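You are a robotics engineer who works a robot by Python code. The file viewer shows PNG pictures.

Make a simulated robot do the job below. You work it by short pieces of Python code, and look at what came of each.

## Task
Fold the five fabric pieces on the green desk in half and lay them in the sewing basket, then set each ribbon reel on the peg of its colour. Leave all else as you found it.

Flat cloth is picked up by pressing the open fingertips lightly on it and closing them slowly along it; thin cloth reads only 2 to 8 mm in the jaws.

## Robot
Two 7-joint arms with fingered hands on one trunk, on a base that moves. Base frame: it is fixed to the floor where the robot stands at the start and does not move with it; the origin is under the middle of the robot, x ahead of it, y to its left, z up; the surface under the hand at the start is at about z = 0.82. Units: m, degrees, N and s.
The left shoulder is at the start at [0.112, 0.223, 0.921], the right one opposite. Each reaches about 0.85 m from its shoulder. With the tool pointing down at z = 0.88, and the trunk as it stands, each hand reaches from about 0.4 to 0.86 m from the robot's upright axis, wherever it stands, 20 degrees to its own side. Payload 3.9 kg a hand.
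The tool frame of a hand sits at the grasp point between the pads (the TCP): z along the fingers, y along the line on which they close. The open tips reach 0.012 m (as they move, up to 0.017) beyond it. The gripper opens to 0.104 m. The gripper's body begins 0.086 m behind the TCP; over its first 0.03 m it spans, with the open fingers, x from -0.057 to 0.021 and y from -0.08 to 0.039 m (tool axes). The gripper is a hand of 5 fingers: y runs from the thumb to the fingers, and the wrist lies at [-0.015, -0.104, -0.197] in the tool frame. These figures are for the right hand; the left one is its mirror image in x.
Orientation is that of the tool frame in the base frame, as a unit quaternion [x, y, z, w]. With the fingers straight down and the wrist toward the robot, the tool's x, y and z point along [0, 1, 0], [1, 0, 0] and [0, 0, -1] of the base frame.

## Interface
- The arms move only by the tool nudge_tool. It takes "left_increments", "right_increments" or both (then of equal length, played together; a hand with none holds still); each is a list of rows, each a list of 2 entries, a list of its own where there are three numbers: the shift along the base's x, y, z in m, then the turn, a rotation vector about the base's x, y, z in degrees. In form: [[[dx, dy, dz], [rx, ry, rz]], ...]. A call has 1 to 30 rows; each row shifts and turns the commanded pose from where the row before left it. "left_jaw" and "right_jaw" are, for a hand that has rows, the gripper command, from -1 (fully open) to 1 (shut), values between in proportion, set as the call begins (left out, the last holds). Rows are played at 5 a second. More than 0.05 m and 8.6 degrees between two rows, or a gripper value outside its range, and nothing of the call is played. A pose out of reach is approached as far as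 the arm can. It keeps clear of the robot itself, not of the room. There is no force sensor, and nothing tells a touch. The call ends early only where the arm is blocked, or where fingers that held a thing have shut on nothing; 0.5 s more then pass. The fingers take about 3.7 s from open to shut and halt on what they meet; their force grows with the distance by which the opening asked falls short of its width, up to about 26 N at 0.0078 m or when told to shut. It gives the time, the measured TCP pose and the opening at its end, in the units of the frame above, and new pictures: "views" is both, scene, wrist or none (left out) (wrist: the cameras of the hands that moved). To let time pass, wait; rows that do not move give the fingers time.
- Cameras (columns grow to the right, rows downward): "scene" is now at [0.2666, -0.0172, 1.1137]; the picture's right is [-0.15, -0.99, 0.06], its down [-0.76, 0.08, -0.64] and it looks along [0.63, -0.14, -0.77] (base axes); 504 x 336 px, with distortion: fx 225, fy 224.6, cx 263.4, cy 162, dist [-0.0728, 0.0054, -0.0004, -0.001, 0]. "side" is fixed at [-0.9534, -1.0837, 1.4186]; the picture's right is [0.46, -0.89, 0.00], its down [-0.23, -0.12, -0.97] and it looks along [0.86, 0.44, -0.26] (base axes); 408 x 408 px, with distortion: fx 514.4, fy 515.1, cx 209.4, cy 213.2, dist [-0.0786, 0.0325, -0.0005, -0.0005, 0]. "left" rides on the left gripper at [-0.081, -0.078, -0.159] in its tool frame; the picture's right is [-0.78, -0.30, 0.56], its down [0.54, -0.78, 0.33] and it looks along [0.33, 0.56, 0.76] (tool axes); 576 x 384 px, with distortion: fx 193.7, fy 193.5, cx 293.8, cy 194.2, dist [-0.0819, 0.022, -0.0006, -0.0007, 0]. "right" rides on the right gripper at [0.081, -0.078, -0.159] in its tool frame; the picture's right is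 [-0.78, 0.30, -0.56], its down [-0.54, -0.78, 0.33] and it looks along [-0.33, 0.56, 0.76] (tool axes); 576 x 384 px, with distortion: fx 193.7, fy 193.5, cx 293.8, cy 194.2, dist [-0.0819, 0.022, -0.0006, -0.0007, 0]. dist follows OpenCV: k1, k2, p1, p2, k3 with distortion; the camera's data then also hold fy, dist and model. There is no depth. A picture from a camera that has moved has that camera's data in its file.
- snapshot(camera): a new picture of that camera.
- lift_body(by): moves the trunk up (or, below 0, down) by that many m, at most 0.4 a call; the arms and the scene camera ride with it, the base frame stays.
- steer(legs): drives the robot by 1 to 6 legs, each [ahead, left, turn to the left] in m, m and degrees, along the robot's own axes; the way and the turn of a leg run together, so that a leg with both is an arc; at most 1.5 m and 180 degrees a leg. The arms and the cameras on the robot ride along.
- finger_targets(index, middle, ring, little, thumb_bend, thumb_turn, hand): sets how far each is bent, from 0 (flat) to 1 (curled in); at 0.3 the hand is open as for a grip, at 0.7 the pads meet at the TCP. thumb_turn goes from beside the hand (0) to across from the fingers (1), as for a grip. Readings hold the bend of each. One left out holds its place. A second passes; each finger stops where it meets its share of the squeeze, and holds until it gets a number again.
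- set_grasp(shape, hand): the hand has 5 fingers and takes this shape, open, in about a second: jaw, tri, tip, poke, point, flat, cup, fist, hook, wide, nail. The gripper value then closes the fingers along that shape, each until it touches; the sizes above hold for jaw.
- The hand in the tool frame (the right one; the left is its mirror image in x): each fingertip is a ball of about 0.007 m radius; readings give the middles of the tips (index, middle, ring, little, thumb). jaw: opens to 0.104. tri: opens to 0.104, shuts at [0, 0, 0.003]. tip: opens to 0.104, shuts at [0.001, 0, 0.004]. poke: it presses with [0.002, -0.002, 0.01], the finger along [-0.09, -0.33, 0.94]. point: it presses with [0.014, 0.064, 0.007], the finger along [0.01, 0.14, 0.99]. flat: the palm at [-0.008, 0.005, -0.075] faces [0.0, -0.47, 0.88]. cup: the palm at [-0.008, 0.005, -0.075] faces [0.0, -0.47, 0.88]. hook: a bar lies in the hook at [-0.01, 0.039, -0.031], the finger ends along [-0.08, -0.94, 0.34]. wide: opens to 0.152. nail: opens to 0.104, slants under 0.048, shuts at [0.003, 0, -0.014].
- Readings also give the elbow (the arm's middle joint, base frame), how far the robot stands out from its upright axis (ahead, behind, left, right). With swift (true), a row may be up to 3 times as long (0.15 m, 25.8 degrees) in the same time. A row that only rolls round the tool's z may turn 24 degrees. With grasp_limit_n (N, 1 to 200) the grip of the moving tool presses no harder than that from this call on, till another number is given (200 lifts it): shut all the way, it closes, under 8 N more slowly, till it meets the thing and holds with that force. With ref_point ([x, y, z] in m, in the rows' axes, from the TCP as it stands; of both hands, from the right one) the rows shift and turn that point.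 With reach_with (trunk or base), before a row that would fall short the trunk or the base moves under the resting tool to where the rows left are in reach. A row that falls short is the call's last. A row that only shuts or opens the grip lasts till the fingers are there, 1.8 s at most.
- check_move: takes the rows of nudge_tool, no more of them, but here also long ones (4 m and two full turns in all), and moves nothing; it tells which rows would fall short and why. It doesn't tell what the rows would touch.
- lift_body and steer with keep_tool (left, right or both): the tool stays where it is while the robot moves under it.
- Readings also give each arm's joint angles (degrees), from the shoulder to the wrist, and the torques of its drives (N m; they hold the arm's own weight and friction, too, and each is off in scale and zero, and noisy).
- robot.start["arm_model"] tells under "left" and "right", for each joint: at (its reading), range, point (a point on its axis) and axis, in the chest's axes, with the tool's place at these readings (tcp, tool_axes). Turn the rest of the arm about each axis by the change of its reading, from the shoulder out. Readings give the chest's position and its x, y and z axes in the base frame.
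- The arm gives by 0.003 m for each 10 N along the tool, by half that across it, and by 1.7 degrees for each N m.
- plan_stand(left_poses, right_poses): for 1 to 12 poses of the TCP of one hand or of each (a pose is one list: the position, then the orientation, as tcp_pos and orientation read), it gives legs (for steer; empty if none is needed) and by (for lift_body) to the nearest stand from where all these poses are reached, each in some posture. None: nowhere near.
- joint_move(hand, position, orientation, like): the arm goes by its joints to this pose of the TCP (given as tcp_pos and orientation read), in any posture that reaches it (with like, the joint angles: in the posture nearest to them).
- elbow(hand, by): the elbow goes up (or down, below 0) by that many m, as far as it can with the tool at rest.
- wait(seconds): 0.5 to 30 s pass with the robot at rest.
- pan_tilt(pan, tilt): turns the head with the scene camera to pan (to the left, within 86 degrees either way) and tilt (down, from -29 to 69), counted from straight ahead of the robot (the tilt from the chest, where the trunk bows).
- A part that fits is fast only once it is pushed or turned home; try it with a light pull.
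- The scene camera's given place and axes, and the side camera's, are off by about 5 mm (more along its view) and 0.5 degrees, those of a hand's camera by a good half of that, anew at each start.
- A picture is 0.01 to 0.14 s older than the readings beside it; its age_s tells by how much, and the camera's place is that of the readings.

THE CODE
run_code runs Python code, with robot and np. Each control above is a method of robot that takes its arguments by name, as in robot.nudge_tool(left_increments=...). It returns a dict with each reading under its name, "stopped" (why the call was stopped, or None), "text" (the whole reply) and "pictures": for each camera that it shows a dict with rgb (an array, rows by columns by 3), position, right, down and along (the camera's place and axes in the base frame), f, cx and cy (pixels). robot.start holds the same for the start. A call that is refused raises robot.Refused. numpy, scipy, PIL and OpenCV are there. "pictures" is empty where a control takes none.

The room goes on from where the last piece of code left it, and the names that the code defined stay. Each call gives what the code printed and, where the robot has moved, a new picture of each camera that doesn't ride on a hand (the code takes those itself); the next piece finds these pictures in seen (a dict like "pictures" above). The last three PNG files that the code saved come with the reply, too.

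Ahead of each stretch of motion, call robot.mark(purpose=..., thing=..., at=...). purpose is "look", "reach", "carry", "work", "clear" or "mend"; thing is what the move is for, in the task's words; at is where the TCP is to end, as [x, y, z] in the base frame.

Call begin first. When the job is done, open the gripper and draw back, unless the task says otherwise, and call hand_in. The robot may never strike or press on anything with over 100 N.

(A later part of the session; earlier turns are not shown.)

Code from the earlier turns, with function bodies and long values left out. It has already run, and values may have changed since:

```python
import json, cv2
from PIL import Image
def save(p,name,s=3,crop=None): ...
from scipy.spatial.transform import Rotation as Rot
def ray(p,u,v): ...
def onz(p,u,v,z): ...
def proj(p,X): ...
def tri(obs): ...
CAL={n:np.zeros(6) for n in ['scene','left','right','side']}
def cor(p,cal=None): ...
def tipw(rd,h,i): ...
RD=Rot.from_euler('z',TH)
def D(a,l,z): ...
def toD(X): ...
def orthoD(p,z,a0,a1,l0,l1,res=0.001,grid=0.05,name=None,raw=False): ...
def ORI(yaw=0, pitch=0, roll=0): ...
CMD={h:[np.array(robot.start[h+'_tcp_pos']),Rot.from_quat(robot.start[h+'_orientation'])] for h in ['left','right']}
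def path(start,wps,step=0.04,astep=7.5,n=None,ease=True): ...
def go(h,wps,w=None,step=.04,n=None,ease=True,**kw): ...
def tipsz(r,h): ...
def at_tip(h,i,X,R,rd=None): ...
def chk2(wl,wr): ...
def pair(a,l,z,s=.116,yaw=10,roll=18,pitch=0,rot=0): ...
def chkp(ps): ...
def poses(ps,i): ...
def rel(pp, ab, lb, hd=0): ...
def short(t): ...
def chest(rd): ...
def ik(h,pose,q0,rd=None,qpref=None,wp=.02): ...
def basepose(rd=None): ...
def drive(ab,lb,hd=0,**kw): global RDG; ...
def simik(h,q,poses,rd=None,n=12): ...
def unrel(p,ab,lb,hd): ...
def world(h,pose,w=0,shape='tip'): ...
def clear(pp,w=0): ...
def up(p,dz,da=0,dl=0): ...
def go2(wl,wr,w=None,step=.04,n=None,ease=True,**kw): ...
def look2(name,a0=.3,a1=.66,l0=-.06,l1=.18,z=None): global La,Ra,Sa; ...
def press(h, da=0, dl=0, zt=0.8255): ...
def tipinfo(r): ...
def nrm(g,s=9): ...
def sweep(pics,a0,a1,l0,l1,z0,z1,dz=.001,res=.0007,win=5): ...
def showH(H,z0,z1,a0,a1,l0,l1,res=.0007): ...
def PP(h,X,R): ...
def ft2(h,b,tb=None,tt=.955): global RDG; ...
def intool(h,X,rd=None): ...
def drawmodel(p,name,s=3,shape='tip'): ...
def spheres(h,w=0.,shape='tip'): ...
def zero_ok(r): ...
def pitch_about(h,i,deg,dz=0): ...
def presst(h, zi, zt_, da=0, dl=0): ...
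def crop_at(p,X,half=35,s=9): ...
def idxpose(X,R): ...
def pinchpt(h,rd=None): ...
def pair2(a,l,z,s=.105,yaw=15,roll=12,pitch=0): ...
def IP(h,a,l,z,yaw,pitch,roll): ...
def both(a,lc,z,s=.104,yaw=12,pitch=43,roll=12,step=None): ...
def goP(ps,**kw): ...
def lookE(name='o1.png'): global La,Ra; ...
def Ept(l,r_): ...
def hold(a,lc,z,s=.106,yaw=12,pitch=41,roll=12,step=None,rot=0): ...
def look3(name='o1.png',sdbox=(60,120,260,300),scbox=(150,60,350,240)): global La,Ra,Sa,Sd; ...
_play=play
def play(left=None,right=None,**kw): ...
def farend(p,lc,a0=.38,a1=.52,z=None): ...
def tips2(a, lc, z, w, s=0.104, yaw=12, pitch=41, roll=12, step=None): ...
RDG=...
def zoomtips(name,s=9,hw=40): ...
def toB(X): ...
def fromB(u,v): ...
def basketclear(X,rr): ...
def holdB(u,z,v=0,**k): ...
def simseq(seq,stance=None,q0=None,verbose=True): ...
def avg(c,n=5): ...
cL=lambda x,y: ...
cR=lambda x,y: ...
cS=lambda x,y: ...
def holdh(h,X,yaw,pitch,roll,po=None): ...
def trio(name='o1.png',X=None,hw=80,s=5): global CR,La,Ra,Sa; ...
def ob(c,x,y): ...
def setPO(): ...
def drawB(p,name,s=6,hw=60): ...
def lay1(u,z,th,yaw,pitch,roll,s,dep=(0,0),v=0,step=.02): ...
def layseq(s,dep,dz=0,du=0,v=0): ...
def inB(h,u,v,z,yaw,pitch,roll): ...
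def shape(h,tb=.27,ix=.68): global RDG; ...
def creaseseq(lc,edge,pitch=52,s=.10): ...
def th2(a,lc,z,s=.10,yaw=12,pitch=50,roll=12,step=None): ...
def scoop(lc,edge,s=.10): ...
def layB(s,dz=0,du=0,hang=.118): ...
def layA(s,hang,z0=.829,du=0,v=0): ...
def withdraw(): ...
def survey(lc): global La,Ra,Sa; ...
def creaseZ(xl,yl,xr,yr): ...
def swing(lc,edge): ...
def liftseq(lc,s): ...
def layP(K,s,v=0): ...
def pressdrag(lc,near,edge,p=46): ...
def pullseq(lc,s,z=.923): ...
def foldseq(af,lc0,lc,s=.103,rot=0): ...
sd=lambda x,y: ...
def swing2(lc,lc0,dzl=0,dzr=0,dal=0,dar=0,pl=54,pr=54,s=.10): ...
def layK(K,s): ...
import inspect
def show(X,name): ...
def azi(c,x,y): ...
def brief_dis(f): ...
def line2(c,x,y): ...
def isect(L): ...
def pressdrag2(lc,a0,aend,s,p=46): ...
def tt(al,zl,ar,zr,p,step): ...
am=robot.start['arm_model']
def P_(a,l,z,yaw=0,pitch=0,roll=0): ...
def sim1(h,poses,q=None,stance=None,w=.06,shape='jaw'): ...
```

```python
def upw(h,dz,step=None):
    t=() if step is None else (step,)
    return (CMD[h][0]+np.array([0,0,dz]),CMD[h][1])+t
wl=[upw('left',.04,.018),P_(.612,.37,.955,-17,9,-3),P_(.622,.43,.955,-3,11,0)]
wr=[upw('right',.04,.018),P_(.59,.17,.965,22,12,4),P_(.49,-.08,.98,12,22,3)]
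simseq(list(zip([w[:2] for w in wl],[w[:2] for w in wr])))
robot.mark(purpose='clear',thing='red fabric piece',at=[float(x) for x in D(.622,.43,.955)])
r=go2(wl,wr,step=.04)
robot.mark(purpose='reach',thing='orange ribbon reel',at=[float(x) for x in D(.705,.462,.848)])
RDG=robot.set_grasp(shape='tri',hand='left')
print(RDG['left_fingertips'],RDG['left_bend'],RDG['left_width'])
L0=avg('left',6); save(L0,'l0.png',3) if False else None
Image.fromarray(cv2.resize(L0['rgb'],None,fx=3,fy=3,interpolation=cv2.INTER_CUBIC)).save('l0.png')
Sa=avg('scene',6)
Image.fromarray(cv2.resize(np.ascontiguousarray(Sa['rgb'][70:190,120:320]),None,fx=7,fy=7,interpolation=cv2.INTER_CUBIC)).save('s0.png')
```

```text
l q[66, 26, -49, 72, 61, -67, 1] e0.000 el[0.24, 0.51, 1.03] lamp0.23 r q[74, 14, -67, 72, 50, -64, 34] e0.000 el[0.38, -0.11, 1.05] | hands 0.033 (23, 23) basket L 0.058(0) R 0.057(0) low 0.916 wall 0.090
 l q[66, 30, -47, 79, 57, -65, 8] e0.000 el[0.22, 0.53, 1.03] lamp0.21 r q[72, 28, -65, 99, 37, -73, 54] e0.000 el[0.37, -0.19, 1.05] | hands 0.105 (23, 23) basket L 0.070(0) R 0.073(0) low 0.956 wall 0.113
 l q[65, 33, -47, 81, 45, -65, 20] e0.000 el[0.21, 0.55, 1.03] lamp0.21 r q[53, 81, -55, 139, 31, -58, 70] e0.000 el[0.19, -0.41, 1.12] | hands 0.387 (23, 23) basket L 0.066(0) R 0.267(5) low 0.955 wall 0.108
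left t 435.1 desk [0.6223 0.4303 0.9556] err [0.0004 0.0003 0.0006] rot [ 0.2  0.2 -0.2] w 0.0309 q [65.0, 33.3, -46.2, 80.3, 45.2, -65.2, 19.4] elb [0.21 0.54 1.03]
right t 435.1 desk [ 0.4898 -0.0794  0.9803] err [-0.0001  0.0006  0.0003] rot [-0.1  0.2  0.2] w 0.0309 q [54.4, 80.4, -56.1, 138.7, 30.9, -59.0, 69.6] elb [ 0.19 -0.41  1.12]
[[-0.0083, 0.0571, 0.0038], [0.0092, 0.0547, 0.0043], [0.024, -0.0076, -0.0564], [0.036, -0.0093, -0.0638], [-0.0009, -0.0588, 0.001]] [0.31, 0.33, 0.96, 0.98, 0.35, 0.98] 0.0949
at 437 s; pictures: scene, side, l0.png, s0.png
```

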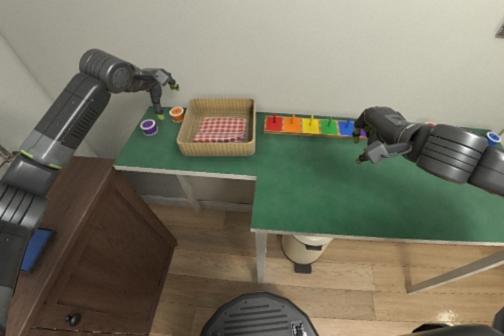

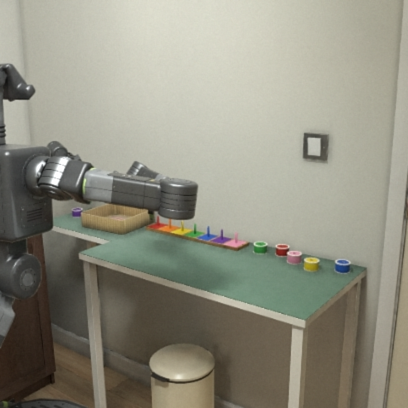

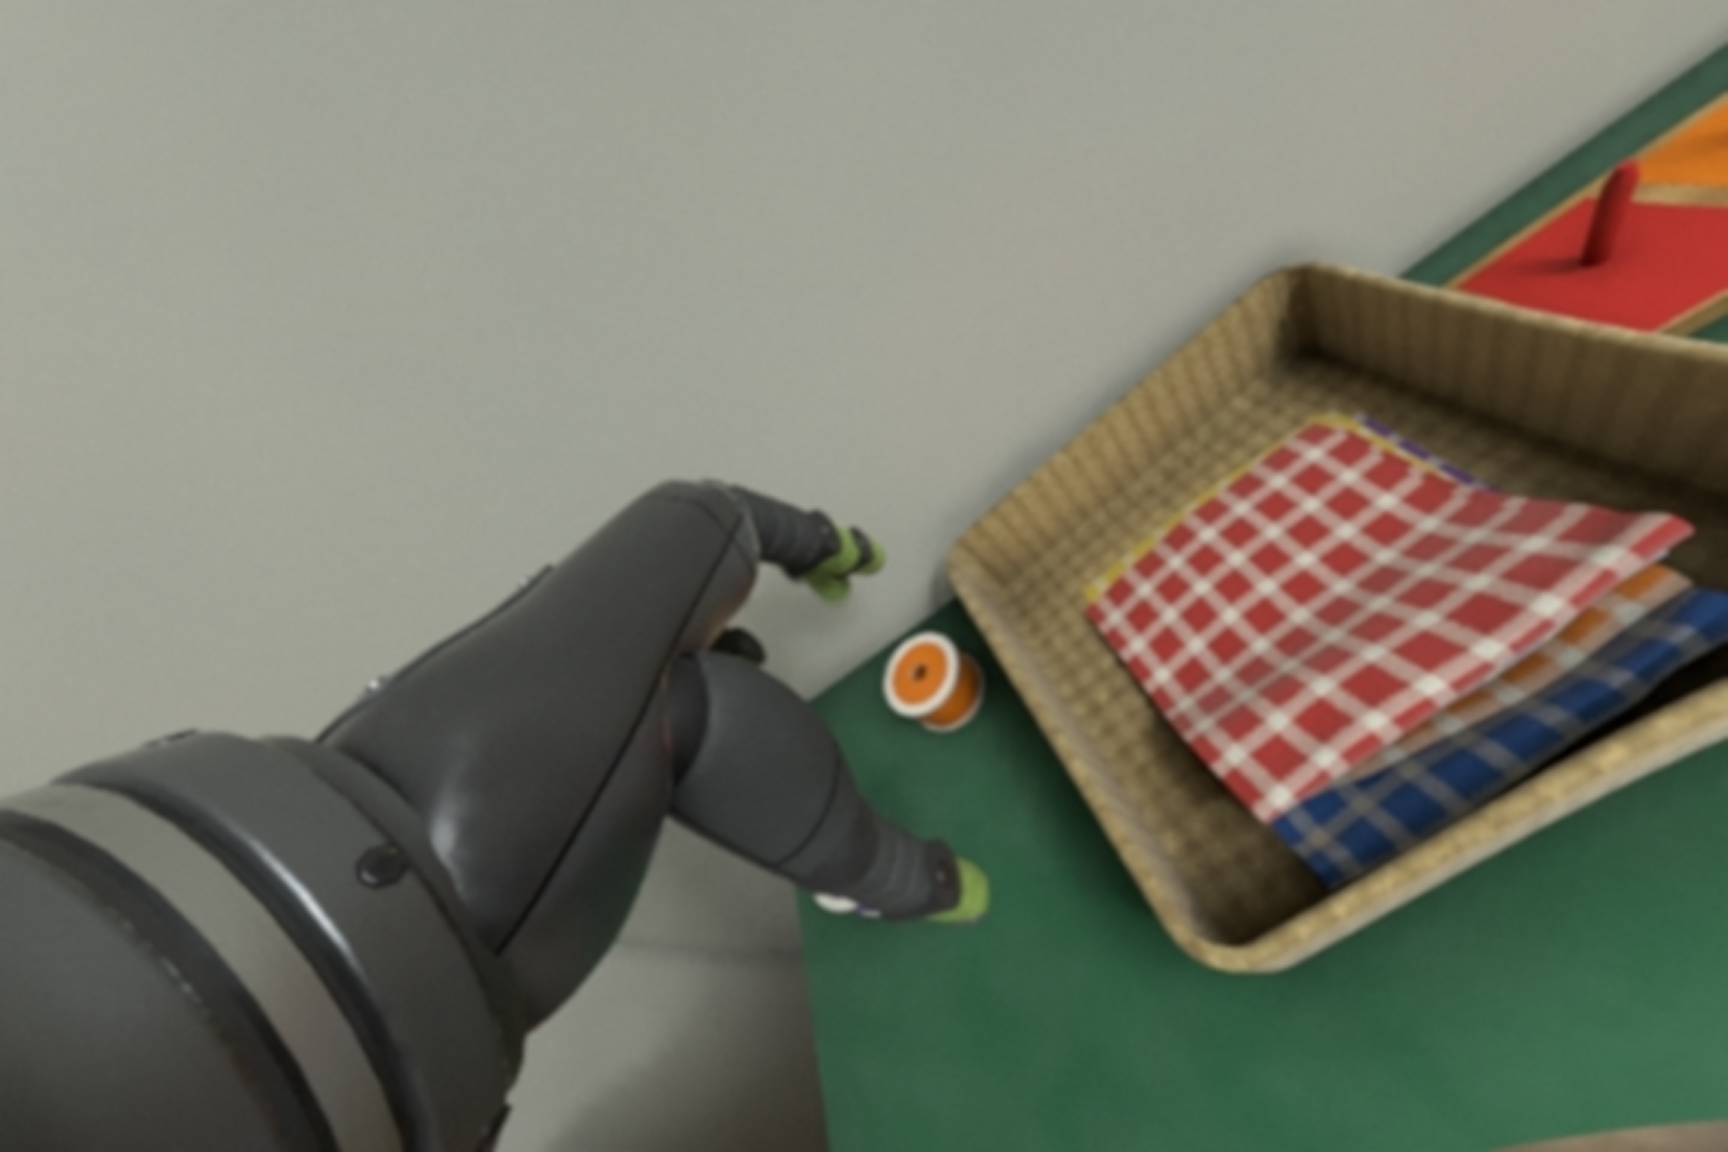

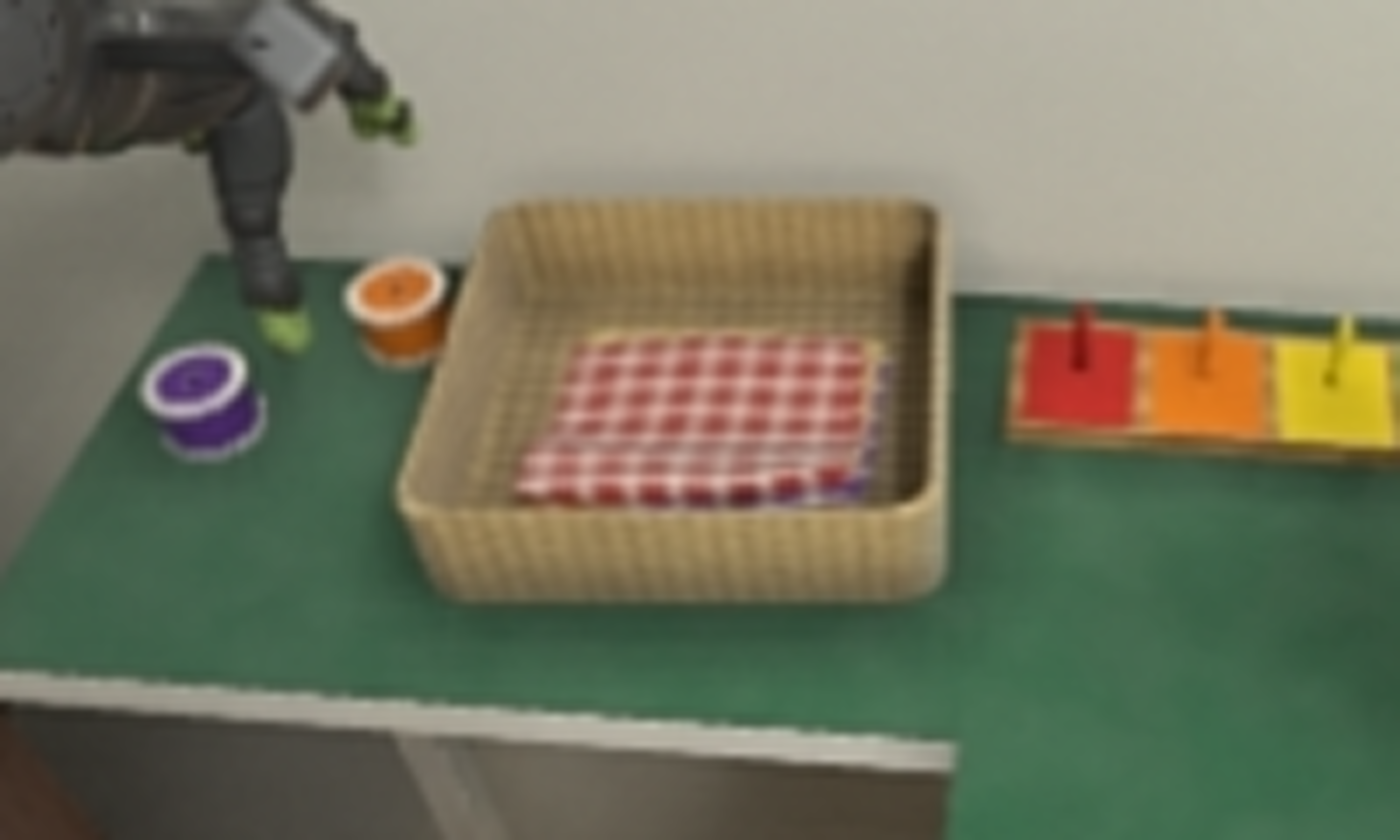

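```python
from scipy.ndimage import map_coordinates, gaussian_filter
from scipy.optimize import least_squares
def crop(p,X,hw=30,s=16,name=None,pts=None):
    q=cor(p); u,v=proj(q,D(*X)); u0=int(round(u))-hw; v0=int(round(v))-hw
    M=np.array([[s,0,-u0*s+(s-1)/2],[0,s,-v0*s+(s-1)/2]],float)
    im=cv2.warpAffine(np.ascontiguousarray(p['rgb']),M,(2*hw*s,2*hw*s),flags=cv2.INTER_CUBIC)
    if pts is not None:
        for P,c in pts:
            for x in np.atleast_2d(P):
                if np.isfinite(x).all(): cv2.circle(im,(int(round((x[0]-u0)*s+(s-1)/2)),int(round((x[1]-v0)*s+(s-1)/2))),2,c,-1)
    if name: Image.fromarray(im).save(name)
    return im
def Dv(X):
    X=np.asarray(X,float); return RD.apply(X.reshape(-1,3)).reshape(X.shape)
print(Dv([.7,.46,.85]),D(.7,.46,.85))
def circ(c,r,th,n=None):
    e1=np.array([1.,0,0]);e2=np.array([0,1.,0])
    if n is not None:
        n=n/np.linalg.norm(n); e1=e1-n*(e1@n); e1/=np.linalg.norm(e1); e2=np.cross(n,e1)
    return np.asarray(c)+r*(np.cos(th)[:,None]*e1+np.sin(th)[:,None]*e2)
def lin(p): return (p['rgb'].astype(float)/255)**2.2
def label_edges(p,c,r,dr=.0042,nth=72,n=None):
    q=cor(p); I=lin(p).min(2); th=np.linspace(0,2*np.pi,nth,endpoint=False); rs=np.linspace(r-dr,r+dr,41); E=[];T=[];Wt=[]
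    for t in th:
        P=proj(q,Dv(np.array([circ(c,x,np.array([t]),n)[0] for x in rs])))
        v=map_coordinates(I,[P[:,1],P[:,0]],order=3,mode='nearest'); g=np.gradient(v); k=np.argmax(g[2:-2])+2
        if g[k]<=0 or k in (2,38): continue
        d=(g[k-1]-g[k+1])/(2*(g[k-1]-2*g[k]+g[k+1])+1e-12)
        E.append(P[k]+(P[k+1]-P[k-1])/2*np.clip(d,-1,1)); T.append(t); Wt.append(v[k:].max()-v[:k+1].min())
    return np.array(E),np.array(T),np.array(Wt)
def fit_label(p,c,r=.018,it=3,verbose=True):
    c=np.array(c,float); q=cor(p)
    for _ in range(it):
        E,T,Wt=label_edges(p,c,r); m=Wt>.5*np.median(Wt); E=E[m]
        X=np.array([toD(onz(q,u,v,c[2]))[:2] for u,v in E])
        s=least_squares(lambda x:(np.hypot(*(X-x[:2]).T)-x[2])*1e3,[c[0],c[1],r],loss='soft_l1',f_scale=.3)
        c[:2]=s.x[:2]; r=s.x[2]
    if verbose: print(p['cam'],'centre',c.round(4),'r %.4f'%r,'rms %.2f'%np.std(s.fun),len(E))
    return c,r,E
c0=toD(onz(cor(L0),920/3-.33,673/3-.33,.852)); print(c0)
c,r,E=fit_label(L0,c0); cs,rs,Es=fit_label(Sa,c0,.018)
th=np.linspace(0,2*np.pi,60)
a=crop(L0,c,24,18,pts=[(E,(0,0,255)),(proj(cor(L0),Dv(circ(c,.024,th))),(255,0,0)),(proj(cor(L0),Dv(circ([c[0],c[1],.819],.024,th))),(255,0,0))])
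b=crop(L0,c,24,18)
Image.fromarray(np.hstack([a,b])).save('o1.png')
print(tri([(cor(L0),*proj(cor(L0),D(*c))),(cor(Sa),*proj(cor(Sa),D(*cs)))]))
SO=Sa
```

```text
[0.7645 0.3422 0.85  ] [0.7645 0.3422 0.85  ]
[0.7054 0.4631 0.852 ]
left centre [0.706  0.4637 0.852 ] r 0.0190 rms 0.12 72
scene centre [0.706  0.4648 0.852 ] r 0.0181 rms 0.72 72
(array([0.7699, 0.3449, 0.8532]), [0.0005, 0.0005])
at 437 s; pictures: o1.png
```

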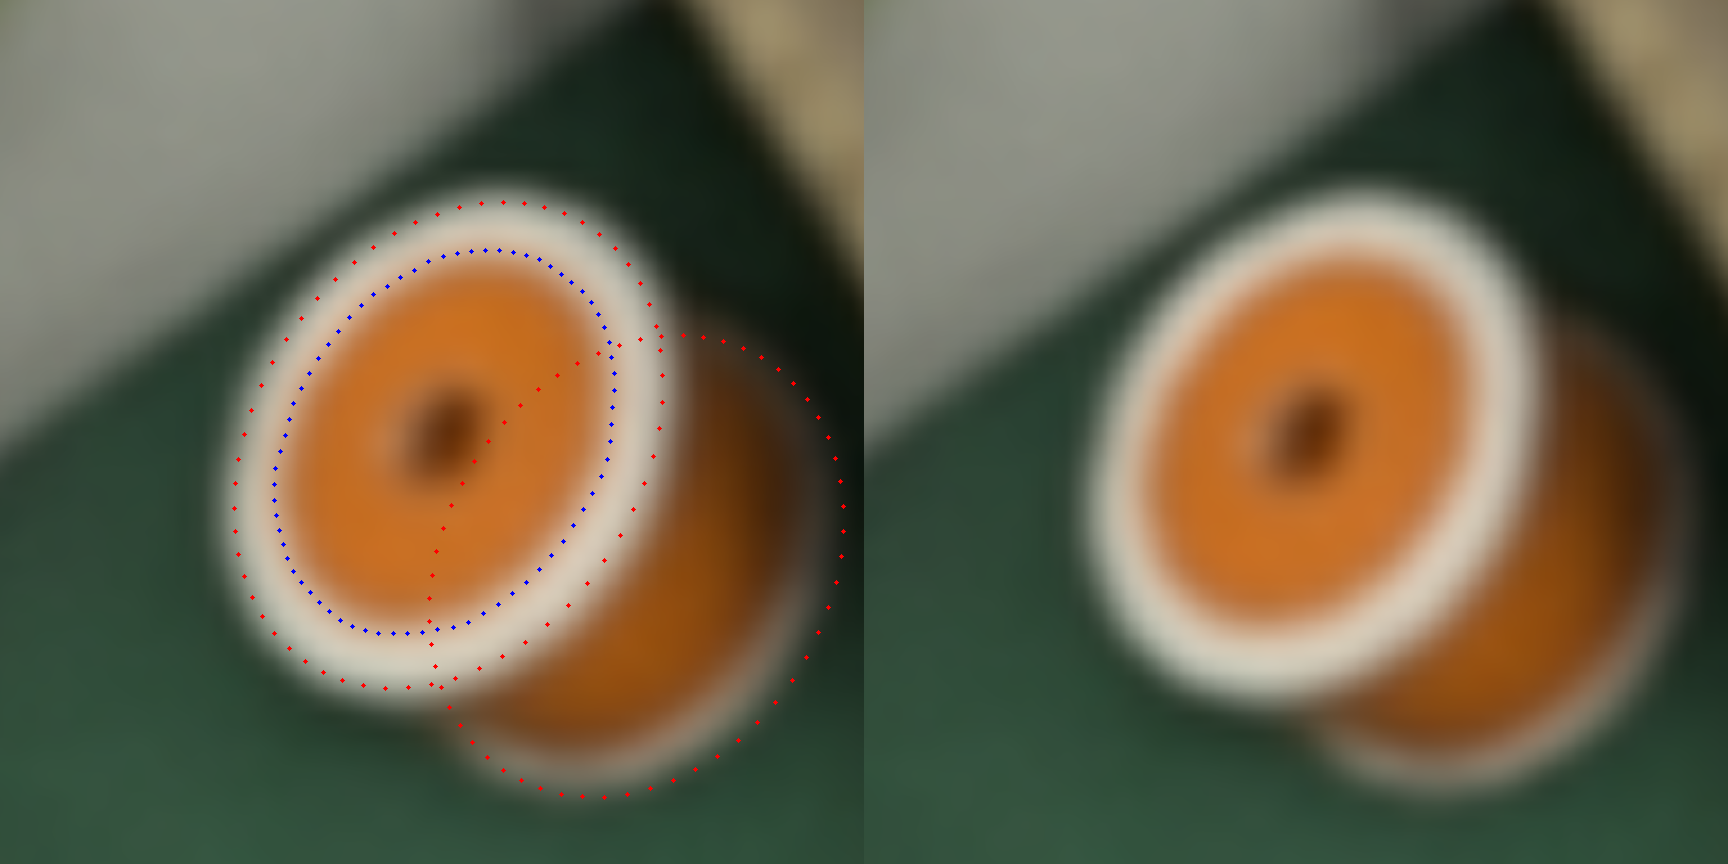

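```python
def lin(p): return p['rgb'].astype(float)/255
c,r,E=fit_label(L0,c0)
print('wall line',toD(onz(cor(L0),880/3,650/3,.819)),toD(onz(cor(L0),830/3,683/3,.819)))
GO={'left':np.array([0,0,.006]),'right':np.array([-.0015,0,.006])}
def GP(h,a,l,z,yaw=0,pitch=10,roll=0,step=None,go_=None):
    R=ORI(yaw,pitch,roll); o=GO[h] if go_ is None else go_
    return (D(a,l,z)-R.apply(o),R)+(() if step is None else (step,))
def tipsD(h,r=None):
    r=r or RDG
    print(h,'w',r[h+'_width'],'bend',r[h+'_bend'],'tool',np.round(np.array(r[h+'_fingertips'])[[0,1,4]],4).tolist())
    print('   desk',np.round([toD(tipw(r,h,i)) for i in (0,1,4)],4).tolist(),'err',np.round(toD(np.array(r[h+'_tcp_pos'])-CMD[h][0]),4),'rot',np.round(toD((Rot.from_quat(r[h+'_orientation'])*CMD[h][1].inv()).as_rotvec(degrees=True)),2))
r=go('left',[GP('left',.680,.457,.915,-1,10,step=.014),GP('left',.7015,.4637,.879,0,10,step=.009)],w=.064,quiet=True)
tipsD('left')
L1=avg('left',8); c1,r1,E=fit_label(L1,c)
X,e=tri([(cor(L0),*proj(cor(L0),D(*c))),(cor(L1),*proj(cor(L1),D(*c1)))]); print(toD(X),e)
a=crop(L1,c1,70,6,pts=[(E,(0,0,255))]); b=crop(L1,c1,30,14)
Image.fromarray(np.hstack([a,b])).save('o1.png')
```

```text
left centre [0.706  0.4637 0.852 ] r 0.0181 rms 0.12 72
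wall line [0.7653 0.5002 0.819 ] [0.767  0.5464 0.819 ]
left w 0.0643 bend [0.45, 0.45, 0.95, 0.96, 0.45, 0.99] tool [[-0.0079, 0.0404, 0.0036], [0.0087, 0.0387, 0.0032], [-0.0003, -0.0399, 0.0038]]
   desk [[0.7407, 0.4562, 0.888], [0.739, 0.4728, 0.8882], [0.6616, 0.4639, 0.8743]] err [-0.0002  0.0004 -0.0001] rot [ 0.05  0.31 -0.08]
left centre [0.7057 0.4629 0.852 ] r 0.0183 rms 0.08 72
[0.7056 0.4631 0.8523] [0.0004, 0.0004]
at 442 s; pictures: scene, side, o1.png
```

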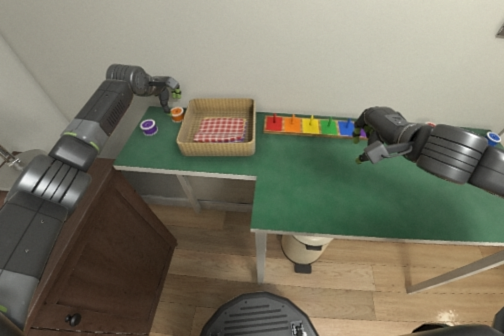

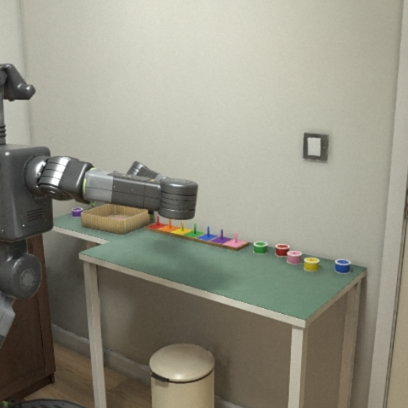

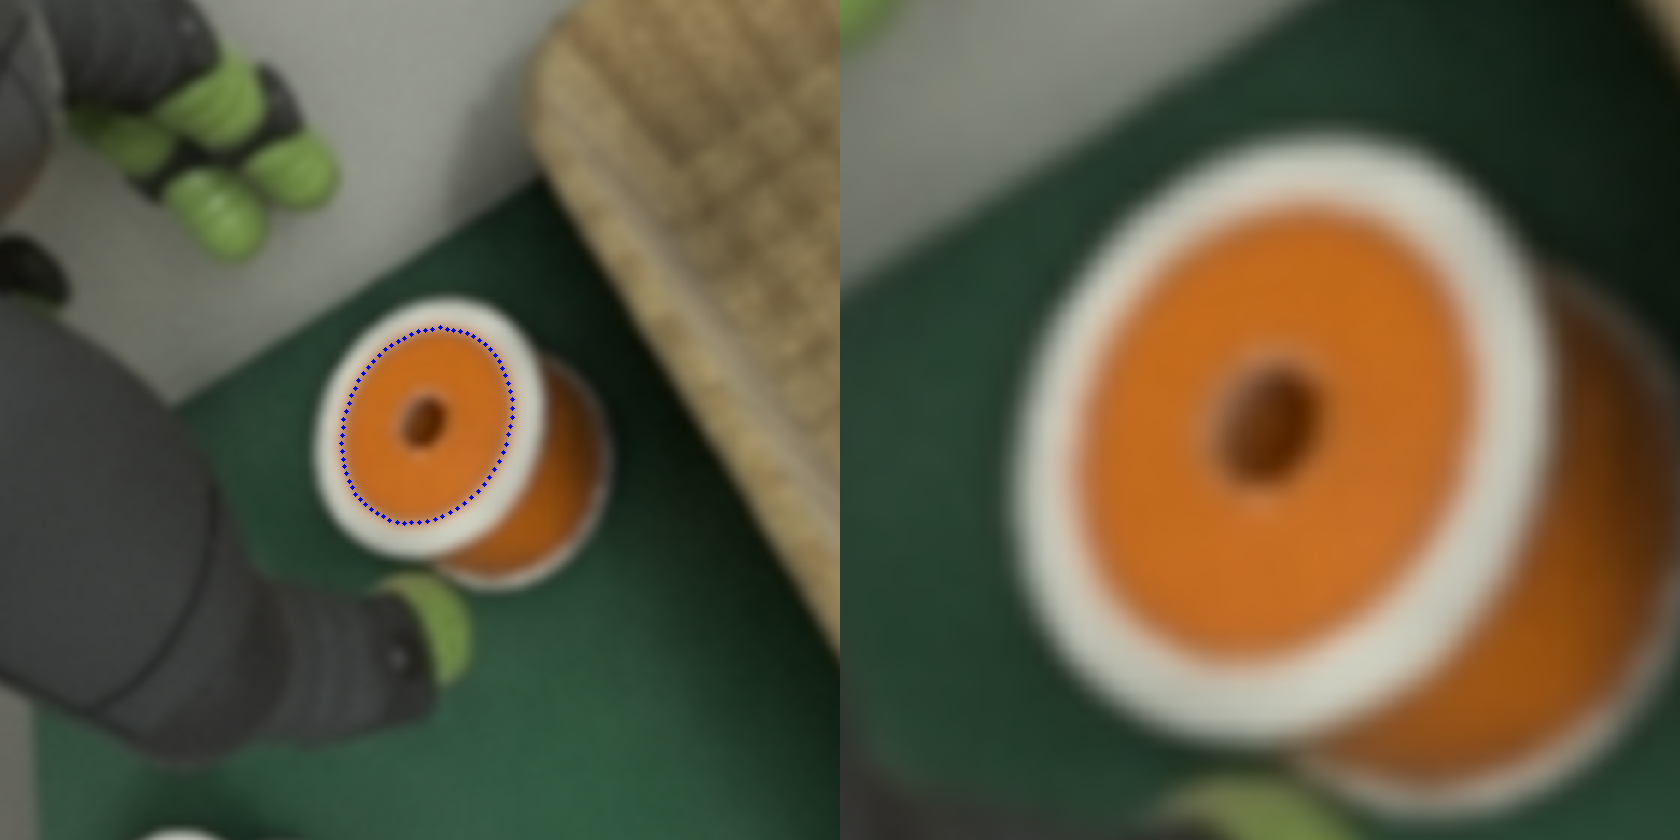

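```python
GO={'left':np.array([0.0003,-.0005,.0035]),'right':np.array([-.0015,-.0005,.0035])}
r=go('left',[GP('left',.7053,.4632,.862,0,10,step=.009),GP('left',.7053,.4632,.8385,0,10,step=.008)],quiet=True)
tipsD('left')
L2=avg('left',8); c2,r2,E=fit_label(L2,[.7056,.4631,.8523])
Z0=[[0,0,0],[0,0,0]]
RDG=robot.nudge_tool(left_increments=[Z0],left_jaw=1,grasp_limit_n=10); print(RDG['stopped'],RDG['time_s'])
tipsD('left')
L3=avg('left',8); c3,r3,E3=fit_label(L3,[.7056,.4631,.8523])
a=crop(L2,c2,50,8,pts=[(E,(0,0,255))]); b=crop(L3,c2,50,8,pts=[(E3,(0,0,255))])
Image.fromarray(np.hstack([a,b])).save('o1.png')
```

```text
left w 0.0643 bend [0.45, 0.45, 0.95, 0.96, 0.45, 0.99] tool [[-0.0079, 0.0404, 0.0036], [0.0087, 0.0387, 0.0032], [-0.0003, -0.0399, 0.0038]]
   desk [[0.7454, 0.456, 0.8447], [0.7437, 0.4726, 0.8449], [0.6663, 0.4637, 0.831]] err [-0.0002  0.0011 -0.0005] rot [ 0.05  0.31 -0.08]
left centre [0.7051 0.4623 0.8523] r 0.0182 rms 0.09 66
None 445.2
left w 0.0411 bend [0.55, 0.55, 0.98, 0.99, 0.55, 1.0] tool [[-0.0078, 0.0257, 0.0035], [0.0081, 0.0262, 0.0037], [0.0003, -0.0293, 0.0029]]
   desk [[0.731, 0.4559, 0.8431], [0.7316, 0.4718, 0.843], [0.6767, 0.464, 0.8344]] err [-0.0001  0.0008  0.0002] rot [ 0.05  0.31 -0.08]
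left centre [0.7044 0.4631 0.8523] r 0.0186 rms 0.16 62
at 445 s; pictures: scene, side, o1.png
```

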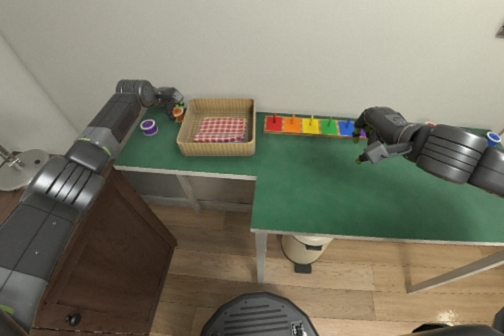

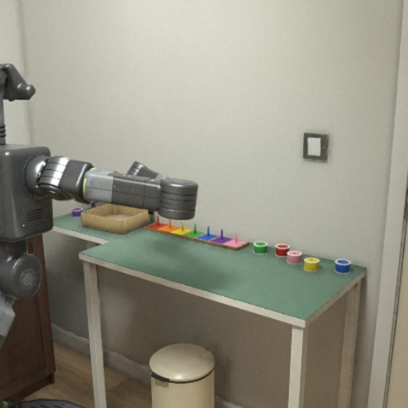

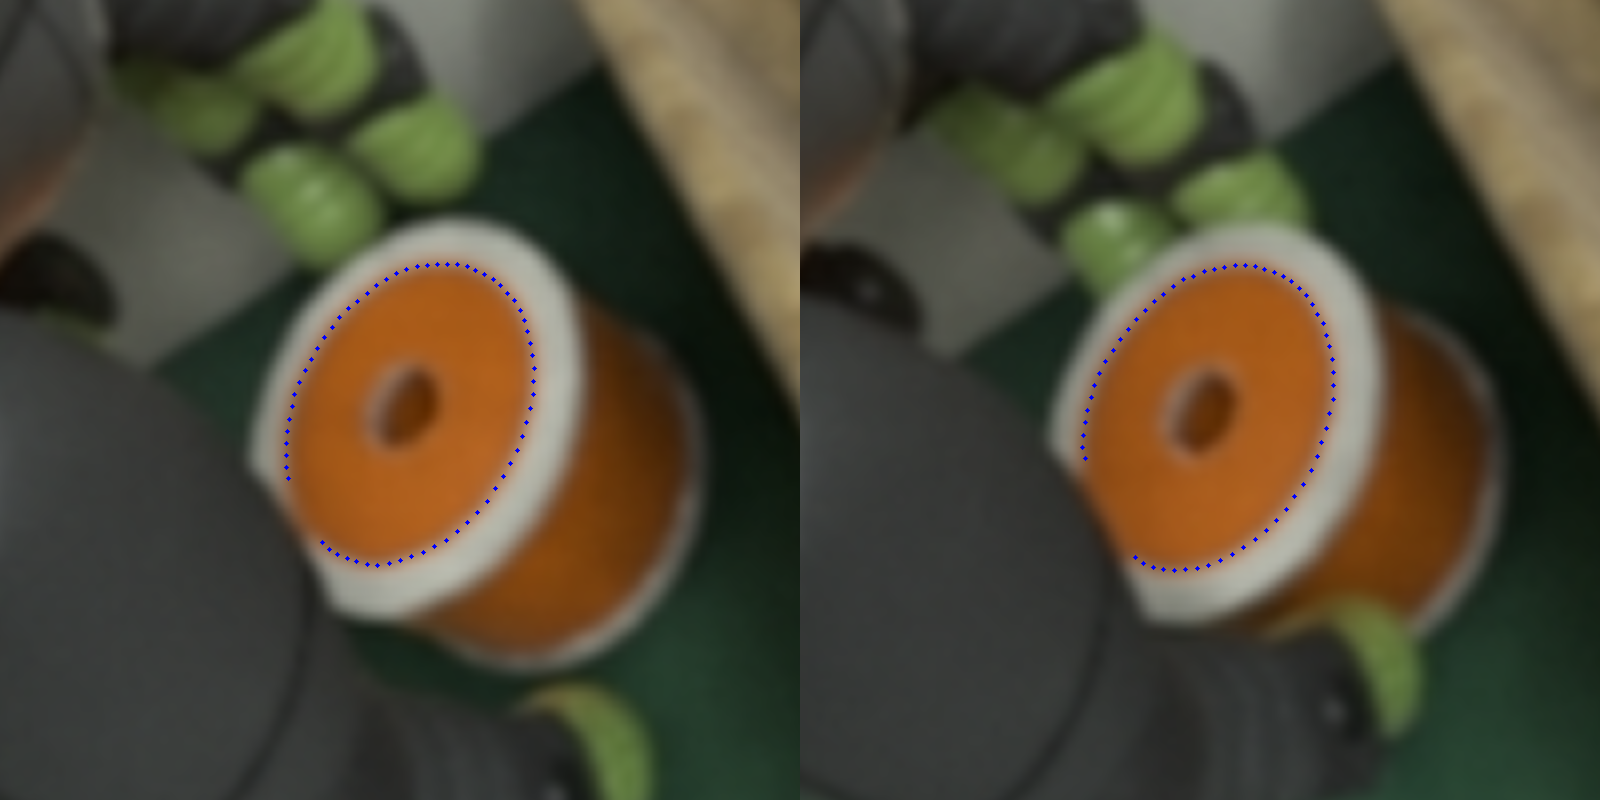

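```python
def axis(t): 
    n=np.array([t[0],t[1],1.]); return n/np.linalg.norm(n)
def camD(p): return toD(np.array(cor(p)['position']))
FE={'label':dict(r=.0182,dz=0,kind='up',rng=(0,360)),
    'near':dict(r=.025,dz=-.002,kind='down',rng=(-70,70)),
    'far':dict(r=.025,dz=0,kind='down',rng=(100,260)),
    'bot':dict(r=.0243,dz=-.030,kind='ridge',rng=(-75,75))}
def fpts(q,x,f,th,r=None):
    n=axis(x[3:5]); c=np.array(x[:3])+n*f['dz']
    return proj(q,Dv(circ(c,f['r'] if r is None else r,th,n)))
def meas(p,x,win=2.6):
    q=cor(p); I=p['rgb'].astype(float).min(2)/255; C=camD(p); t0=np.arctan2(C[1]-x[1],C[0]-x[0]); out={}
    for k,f in FE.items():
        ang=np.arange(f['rng'][0],f['rng'][1],5.); th=t0+np.radians(ang)
        P=fpts(q,x,f,th); T=fpts(q,x,f,th+.01)-P; N=np.c_[T[:,1],-T[:,0]]; N/=np.linalg.norm(N,axis=1)[:,None]
        N*=np.sign(((fpts(q,x,f,th,f['r']*1.05)-P)*N).sum(1))[:,None]
        s=np.linspace(-win,win,53); E=np.full_like(P,np.nan); W=np.zeros(len(P)); V=np.zeros(len(P))
        for i in range(len(P)):
            L=P[i]+s[:,None]*N[i]; v=map_coordinates(I,[L[:,1],L[:,0]],order=3,mode='nearest')
            g={'up':np.gradient(v),'down':-np.gradient(v),'ridge':-np.gradient(np.gradient(gaussian_filter(v,5,mode='nearest')))*10}[f['kind']]
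            g=gaussian_filter(g,2,mode='nearest'); j=np.argmax(g[4:-4])+4
            if j in (4,48) or g[j]<=0: continue
            d=(g[j-1]-g[j+1])/(2*(g[j-1]-2*g[j]+g[j+1])-1e-12)
            E[i]=P[i]+(s[j]+d*(s[1]-s[0]))*N[i]; W[i]=g[j]; V[i]=v.max()
        good=np.isfinite(E[:,0])&(W>.4*np.percentile(W,75))
        out[k]=dict(th=th,ang=ang,E=E,N=N,good=good,W=W)
    return out
def resid(q,x,M,bias=None,keys=None):
    R=[]
    for k,m in M.items():
        if keys and k not in keys: continue
        d=((m['E']-fpts(q,x,FE[k],m['th']))*m['N']).sum(1); g=m['good'].copy()
        if bias is not None: d=d-bias[k]; g&=np.isfinite(bias[k])
        R.append(d[g])
    return np.concatenate(R)
def getbias(p,x):
    q=cor(p); M=meas(p,x); B={}
    for k,m in M.items():
        d=((m['E']-fpts(q,x,FE[k],m['th']))*m['N']).sum(1); d[~m['good']]=np.nan; B[k]=d
    return B
def fitpose(p,x0,bias,zprior=None,keys=('label','near','bot'),it=2,name=None,verbose=True):
    q=cor(p); x=np.array(x0,float)
    for _ in range(it):
        M=meas(p,x)
        def f(y):
            r_=resid(q,y,M,bias,keys)
            return np.r_[r_,(y[2]-zprior[0])/zprior[1]*.3] if zprior else r_
        s=least_squares(f,x,loss='soft_l1',f_scale=.12,x_scale=[1e-3]*3+[.02]*2); x=s.x
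    b=x[:3]-axis(x[3:5])*.031
    if verbose: print('top',x[:3].round(4),'tilt deg',np.degrees(x[3:5]).round(1),'bottom',b.round(4),'mad px %.2f'%np.median(np.abs(s.fun)),{k:int(M[k]['good'].sum()) for k in M})
    if name is not None:
        pts=[(M[k]['E'][M[k]['good']],(0,0,255)) for k in keys]+[(fpts(q,x,FE[k],M[k]['th']),(255,0,0)) for k in keys]
        im=crop(p,x[:3]-[0,0,.01],42,10,pts=pts)
        if name: Image.fromarray(im).save(name)
        return x,im
    return x
x2=np.r_[c2,0,0]
B2=getbias(L2,x2)
for k in B2: print(k,np.round(B2[k],1).tolist())
_,i2=fitpose(L2,x2,B2,name='')
x3,i3=fitpose(L3,np.r_[c3,0,0],B2,name='')
fitpose(L3,np.r_[c3,0,0],B2,zprior=(.8523,.0005))
print('check on L1',end=' '); fitpose(L1,np.r_[c1,0,0],B2)
Image.fromarray(np.hstack([i2,i3])).save('o1.png')
```

```text
label [-0.0, 0.0, -0.0, -0.1, -0.0, 0.0, -0.0, -0.0, -0.1, -0.0, -0.1, -0.0, 0.0, 0.0, -0.1, -0.0, 0.0, 0.0, -0.1, 0.0, 0.0, 0.0, -0.0, 0.0, 0.1, 0.1, 0.1, 0.1, 0.1, -0.1, -0.0, 0.1, 0.1, 0.0, -0.0, -0.0, -0.1, -0.0, 0.1, 0.2, 0.0, -0.0, -0.0, -0.1, -0.1, -0.1, -0.0, -0.2, -0.4, nan, nan, nan, -0.5, -0.3, -0.1, -0.0, 0.0, 0.1, 0.2, 0.3, 0.2, 0.0, -0.0, -0.0, -0.0, 0.1, 0.1, 0.0, -0.0, 0.0, -0.1, -0.1]
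near [-1.3, -1.2, -1.2, -1.4, -1.9, -1.9, -2.0, -1.8, -1.8, -1.4, -1.4, -1.4, -1.2, -1.5, -1.5, -1.4, -1.5, -1.6, -1.7, -1.6, -1.7, -1.7, -1.7, -1.8, -1.8, -1.5, -1.2, -1.2]
far [-1.0, -0.9, -0.8, -0.6, -0.6, -0.6, -0.5, -0.7, -0.8, -0.7, -0.7, -0.6, -0.4, -0.4, -0.3, -0.4, -0.5, -0.6, -0.6, -0.6, -0.6, -0.5, -0.6, -0.6, -1.1, nan, nan, nan, nan, nan, nan, nan]
bot [-1.4, -1.4, -1.5, -1.4, -1.5, -1.6, -1.7, -1.7, -1.6, -1.8, -1.7, -1.7, -1.7, -1.8, -1.7, -1.7, -1.7, -1.7, -1.9, -1.9, -1.8, -1.7, -1.8, -1.8, -1.7, -1.7, -1.8, nan, nan, nan]
top [0.7051 0.4623 0.8523] tilt deg [0. 0.] bottom [0.7051 0.4623 0.8213] mad px 0.00 {'label': 69, 'near': 28, 'far': 25, 'bot': 27}
top [0.7036 0.4624 0.8533] tilt deg [-1.  -0.1] bottom [0.7041 0.4624 0.8223] mad px 0.08 {'label': 63, 'near': 28, 'far': 24, 'bot': 21}
top [0.7037 0.4624 0.8532] tilt deg [-1.  -0.1] bottom [0.7042 0.4625 0.8222] mad px 0.08 {'label': 63, 'near': 28, 'far': 24, 'bot': 21}
check on L1 top [0.7044 0.4619 0.8539] tilt deg [0.2 0. ] bottom [0.7043 0.4619 0.8229] mad px 0.10 {'label': 72, 'near': 28, 'far': 32, 'bot': 24}
at 445 s; pictures: o1.png
```

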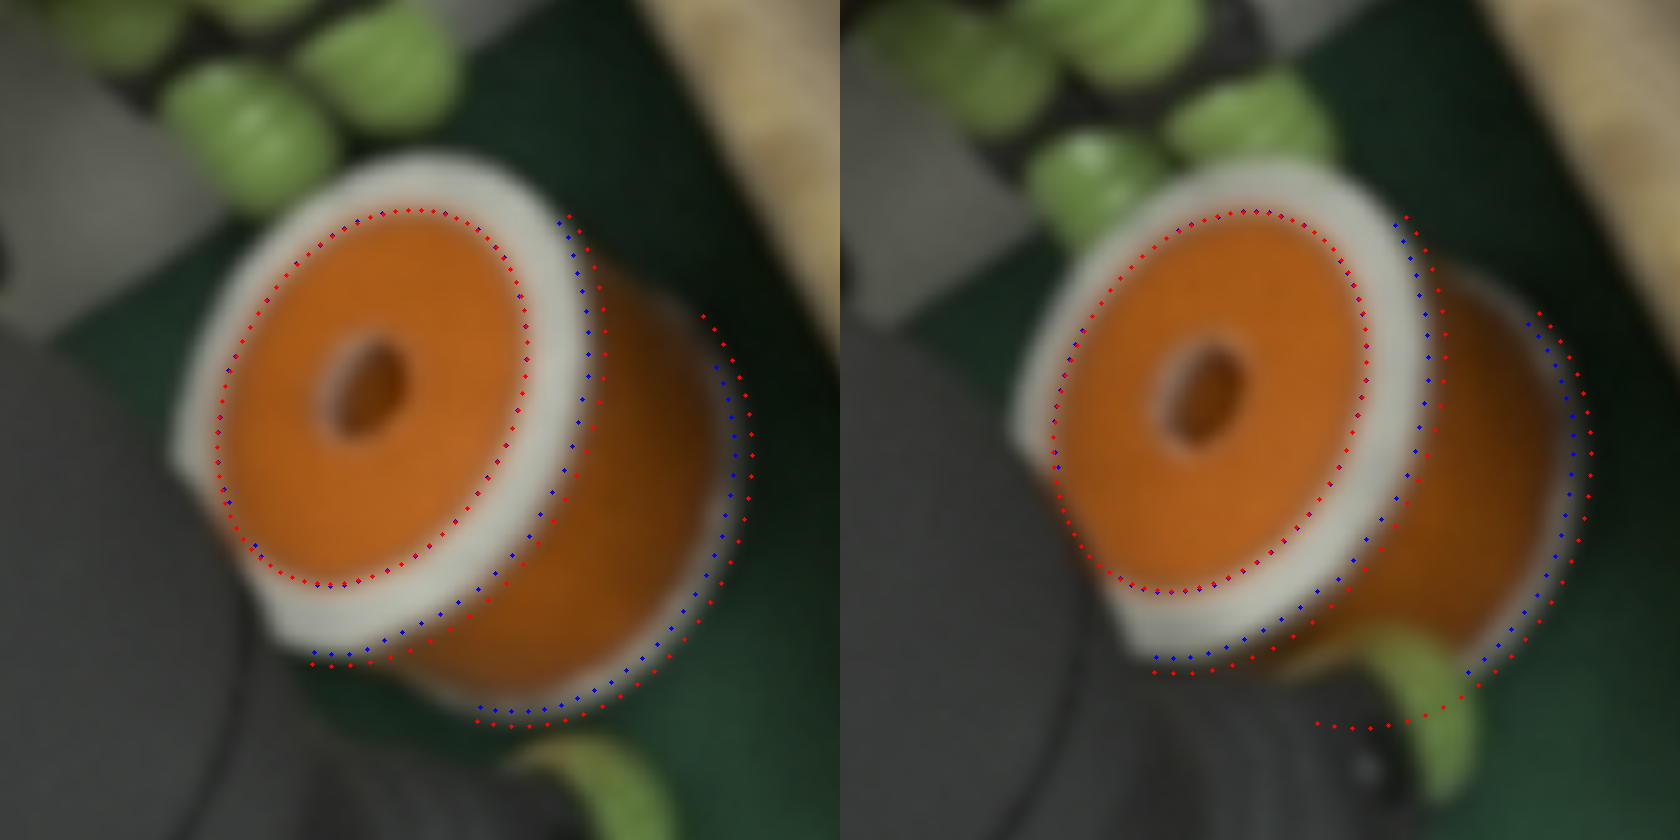

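```python
FE['near'].update(r=.0242,dz=-.001); FE['far'].update(r=.0243); FE['bot'].update(r=.0232,dz=-.029)
B2=getbias(L2,x2); print({k:round(float(np.nanmedian(v)),2) for k,v in B2.items()})
x3=fitpose(L3,x3,B2)
def totool(p,h,x):
    # reel pose in the (corrected) camera frame
    q=cor(p); M=np.stack([q['right'],q['down'],q['along']],1)
    return M.T@(D(*x[:3])-q['position']), M.T@Dv(axis(x[3:5]))
def fromtool(p,ct):
    q=cor(p); M=np.stack([q['right'],q['down'],q['along']],1)
    c=toD(q['position']+M@ct[0]); n=toD(M@ct[1]); return np.r_[c,n[:2]/n[2]]
CT=totool(L3,'left',x3)
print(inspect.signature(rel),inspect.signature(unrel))
q=sim1('left',[GP('left',.70,.46,.90,0,10),GP('left',.61,.41,.945,0,10)],w=.045,shape='tip')
for st in ((.02,.06,-8),(.025,.03,-4),(.025,.0,0),(.025,.08,-12)):
    print(st)
    sim1('left',[GP('left',.67,.14,.945,-14,10),GP('left',.698,.056,.93,-12,10),GP('left',.698,.056,.855,-12,10),GP('left',.64,.3,.95,0,10),GP('left',.635,.545,.9,15,10),GP('left',.635,.545,.8385,15,10)],q=q,stance=st,w=.045,shape='tip')
```

```text
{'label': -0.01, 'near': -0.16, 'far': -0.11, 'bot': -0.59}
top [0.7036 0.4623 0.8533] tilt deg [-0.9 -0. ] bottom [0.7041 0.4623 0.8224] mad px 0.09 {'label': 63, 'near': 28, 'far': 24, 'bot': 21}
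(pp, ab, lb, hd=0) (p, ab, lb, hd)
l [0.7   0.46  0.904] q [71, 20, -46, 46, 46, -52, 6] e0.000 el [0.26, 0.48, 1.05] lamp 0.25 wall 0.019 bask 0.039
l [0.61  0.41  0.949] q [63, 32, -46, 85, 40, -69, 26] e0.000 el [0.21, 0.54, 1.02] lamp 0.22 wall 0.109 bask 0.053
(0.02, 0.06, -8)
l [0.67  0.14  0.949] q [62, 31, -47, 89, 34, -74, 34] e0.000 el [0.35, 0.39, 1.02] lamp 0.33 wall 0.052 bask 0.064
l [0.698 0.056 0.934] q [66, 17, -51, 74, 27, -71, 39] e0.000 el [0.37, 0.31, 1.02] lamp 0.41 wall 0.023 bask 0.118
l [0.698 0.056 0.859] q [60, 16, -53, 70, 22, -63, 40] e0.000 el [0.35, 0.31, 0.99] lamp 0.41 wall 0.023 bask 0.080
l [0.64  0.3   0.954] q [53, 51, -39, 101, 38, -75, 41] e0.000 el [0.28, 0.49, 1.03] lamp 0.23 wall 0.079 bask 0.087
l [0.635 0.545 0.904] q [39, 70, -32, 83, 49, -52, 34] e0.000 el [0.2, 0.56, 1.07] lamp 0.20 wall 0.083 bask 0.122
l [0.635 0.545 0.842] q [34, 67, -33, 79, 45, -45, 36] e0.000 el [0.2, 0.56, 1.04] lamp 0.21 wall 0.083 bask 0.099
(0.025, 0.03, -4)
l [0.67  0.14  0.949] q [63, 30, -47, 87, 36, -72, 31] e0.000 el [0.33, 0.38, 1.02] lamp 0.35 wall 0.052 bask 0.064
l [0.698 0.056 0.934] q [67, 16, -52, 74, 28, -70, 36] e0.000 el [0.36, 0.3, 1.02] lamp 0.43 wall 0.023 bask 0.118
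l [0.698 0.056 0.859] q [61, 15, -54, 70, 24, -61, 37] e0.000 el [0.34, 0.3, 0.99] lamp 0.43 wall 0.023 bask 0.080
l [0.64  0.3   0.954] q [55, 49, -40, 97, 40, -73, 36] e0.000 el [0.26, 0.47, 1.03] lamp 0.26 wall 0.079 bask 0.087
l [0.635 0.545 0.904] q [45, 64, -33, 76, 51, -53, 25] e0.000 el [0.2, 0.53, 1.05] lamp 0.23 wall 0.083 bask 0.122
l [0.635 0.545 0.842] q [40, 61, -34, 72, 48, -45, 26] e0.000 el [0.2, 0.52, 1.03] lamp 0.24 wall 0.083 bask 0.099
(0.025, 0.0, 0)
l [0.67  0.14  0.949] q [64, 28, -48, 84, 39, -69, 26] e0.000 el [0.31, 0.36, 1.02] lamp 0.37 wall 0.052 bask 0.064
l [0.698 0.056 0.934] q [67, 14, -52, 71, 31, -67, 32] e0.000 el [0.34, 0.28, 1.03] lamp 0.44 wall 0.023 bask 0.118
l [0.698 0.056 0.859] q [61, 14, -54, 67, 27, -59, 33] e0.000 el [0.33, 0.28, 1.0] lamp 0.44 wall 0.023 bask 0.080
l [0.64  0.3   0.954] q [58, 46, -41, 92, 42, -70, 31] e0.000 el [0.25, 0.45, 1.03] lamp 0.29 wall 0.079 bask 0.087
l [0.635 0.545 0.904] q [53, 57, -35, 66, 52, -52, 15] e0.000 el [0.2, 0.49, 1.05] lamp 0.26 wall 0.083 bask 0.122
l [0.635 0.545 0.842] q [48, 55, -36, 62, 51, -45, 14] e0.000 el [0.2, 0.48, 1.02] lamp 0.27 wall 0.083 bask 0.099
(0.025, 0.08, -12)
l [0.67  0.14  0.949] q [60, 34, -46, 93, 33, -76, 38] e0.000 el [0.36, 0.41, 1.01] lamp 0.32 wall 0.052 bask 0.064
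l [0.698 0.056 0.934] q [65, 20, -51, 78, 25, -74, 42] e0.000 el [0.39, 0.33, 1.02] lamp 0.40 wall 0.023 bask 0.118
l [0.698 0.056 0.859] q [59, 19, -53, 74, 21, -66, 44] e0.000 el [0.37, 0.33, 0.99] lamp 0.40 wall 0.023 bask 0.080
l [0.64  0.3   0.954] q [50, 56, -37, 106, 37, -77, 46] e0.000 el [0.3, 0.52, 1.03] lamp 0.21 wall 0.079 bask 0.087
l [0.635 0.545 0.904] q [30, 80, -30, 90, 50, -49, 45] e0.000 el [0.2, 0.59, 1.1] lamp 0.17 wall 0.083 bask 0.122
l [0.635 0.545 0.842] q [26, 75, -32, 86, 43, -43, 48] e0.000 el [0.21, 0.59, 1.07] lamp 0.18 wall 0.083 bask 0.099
at 445 s; pictures: none, as the robot has not moved
```

```python
robot.mark(purpose='carry',thing='orange ribbon reel',at=[float(x) for x in D(.698,.056,.856)])
r=go('left',[GP('left',.7035,.464,.875,0,10,step=.012),GP('left',.675,.455,.925,0,10,step=.025),GP('left',.615,.41,.945,0,10,step=.03)],quiet=True)
tipsD('left')
r=drive(.025,0,0)
tipsD('left')
L4=avg('left',8); x4,i4=fitpose(L4,fromtool(L4,CT),B2,name='o1.png'); print('pred',fromtool(L4,CT).round(4))
Image.fromarray(cv2.resize(L4['rgb'],None,fx=3,fy=3,interpolation=cv2.INTER_CUBIC)).save('l0.png')
```

```text
left w 0.0408 bend [0.56, 0.55, 1.0, 1.0, 0.55, 1.0] tool [[-0.0078, 0.0257, 0.0035], [0.0081, 0.0262, 0.0037], [0.0003, -0.0293, 0.0029]]
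   desk [[0.6403, 0.403, 0.949], [0.6409, 0.4189, 0.9489], [0.586, 0.4112, 0.9403]] err [-0.0005  0.0011 -0.0004] rot [ 0.05  0.31 -0.08]
base [ 0.0215 -0.0015 -0.3   ] None t 449.3
left w 0.0408 bend [0.56, 0.55, 1.0, 1.0, 0.55, 1.0] tool [[-0.0078, 0.0257, 0.0035], [0.0081, 0.0262, 0.0037], [0.0003, -0.0293, 0.0029]]
   desk [[0.6997, 0.165, 0.9497], [0.7032, 0.1805, 0.9496], [0.6479, 0.1831, 0.941]] err [0. 0. 0.] rot [0. 0. 0.]
top [0.6734 0.1762 0.9603] tilt deg [-0.6  1.2] bottom [0.6737 0.1755 0.9293] mad px 0.12 {'label': 63, 'near': 28, 'far': 24, 'bot': 21}
pred [ 0.674   0.1763  0.9598 -0.0159  0.0013]
at 449 s; pictures: scene, side, o1.png, l0.png
```

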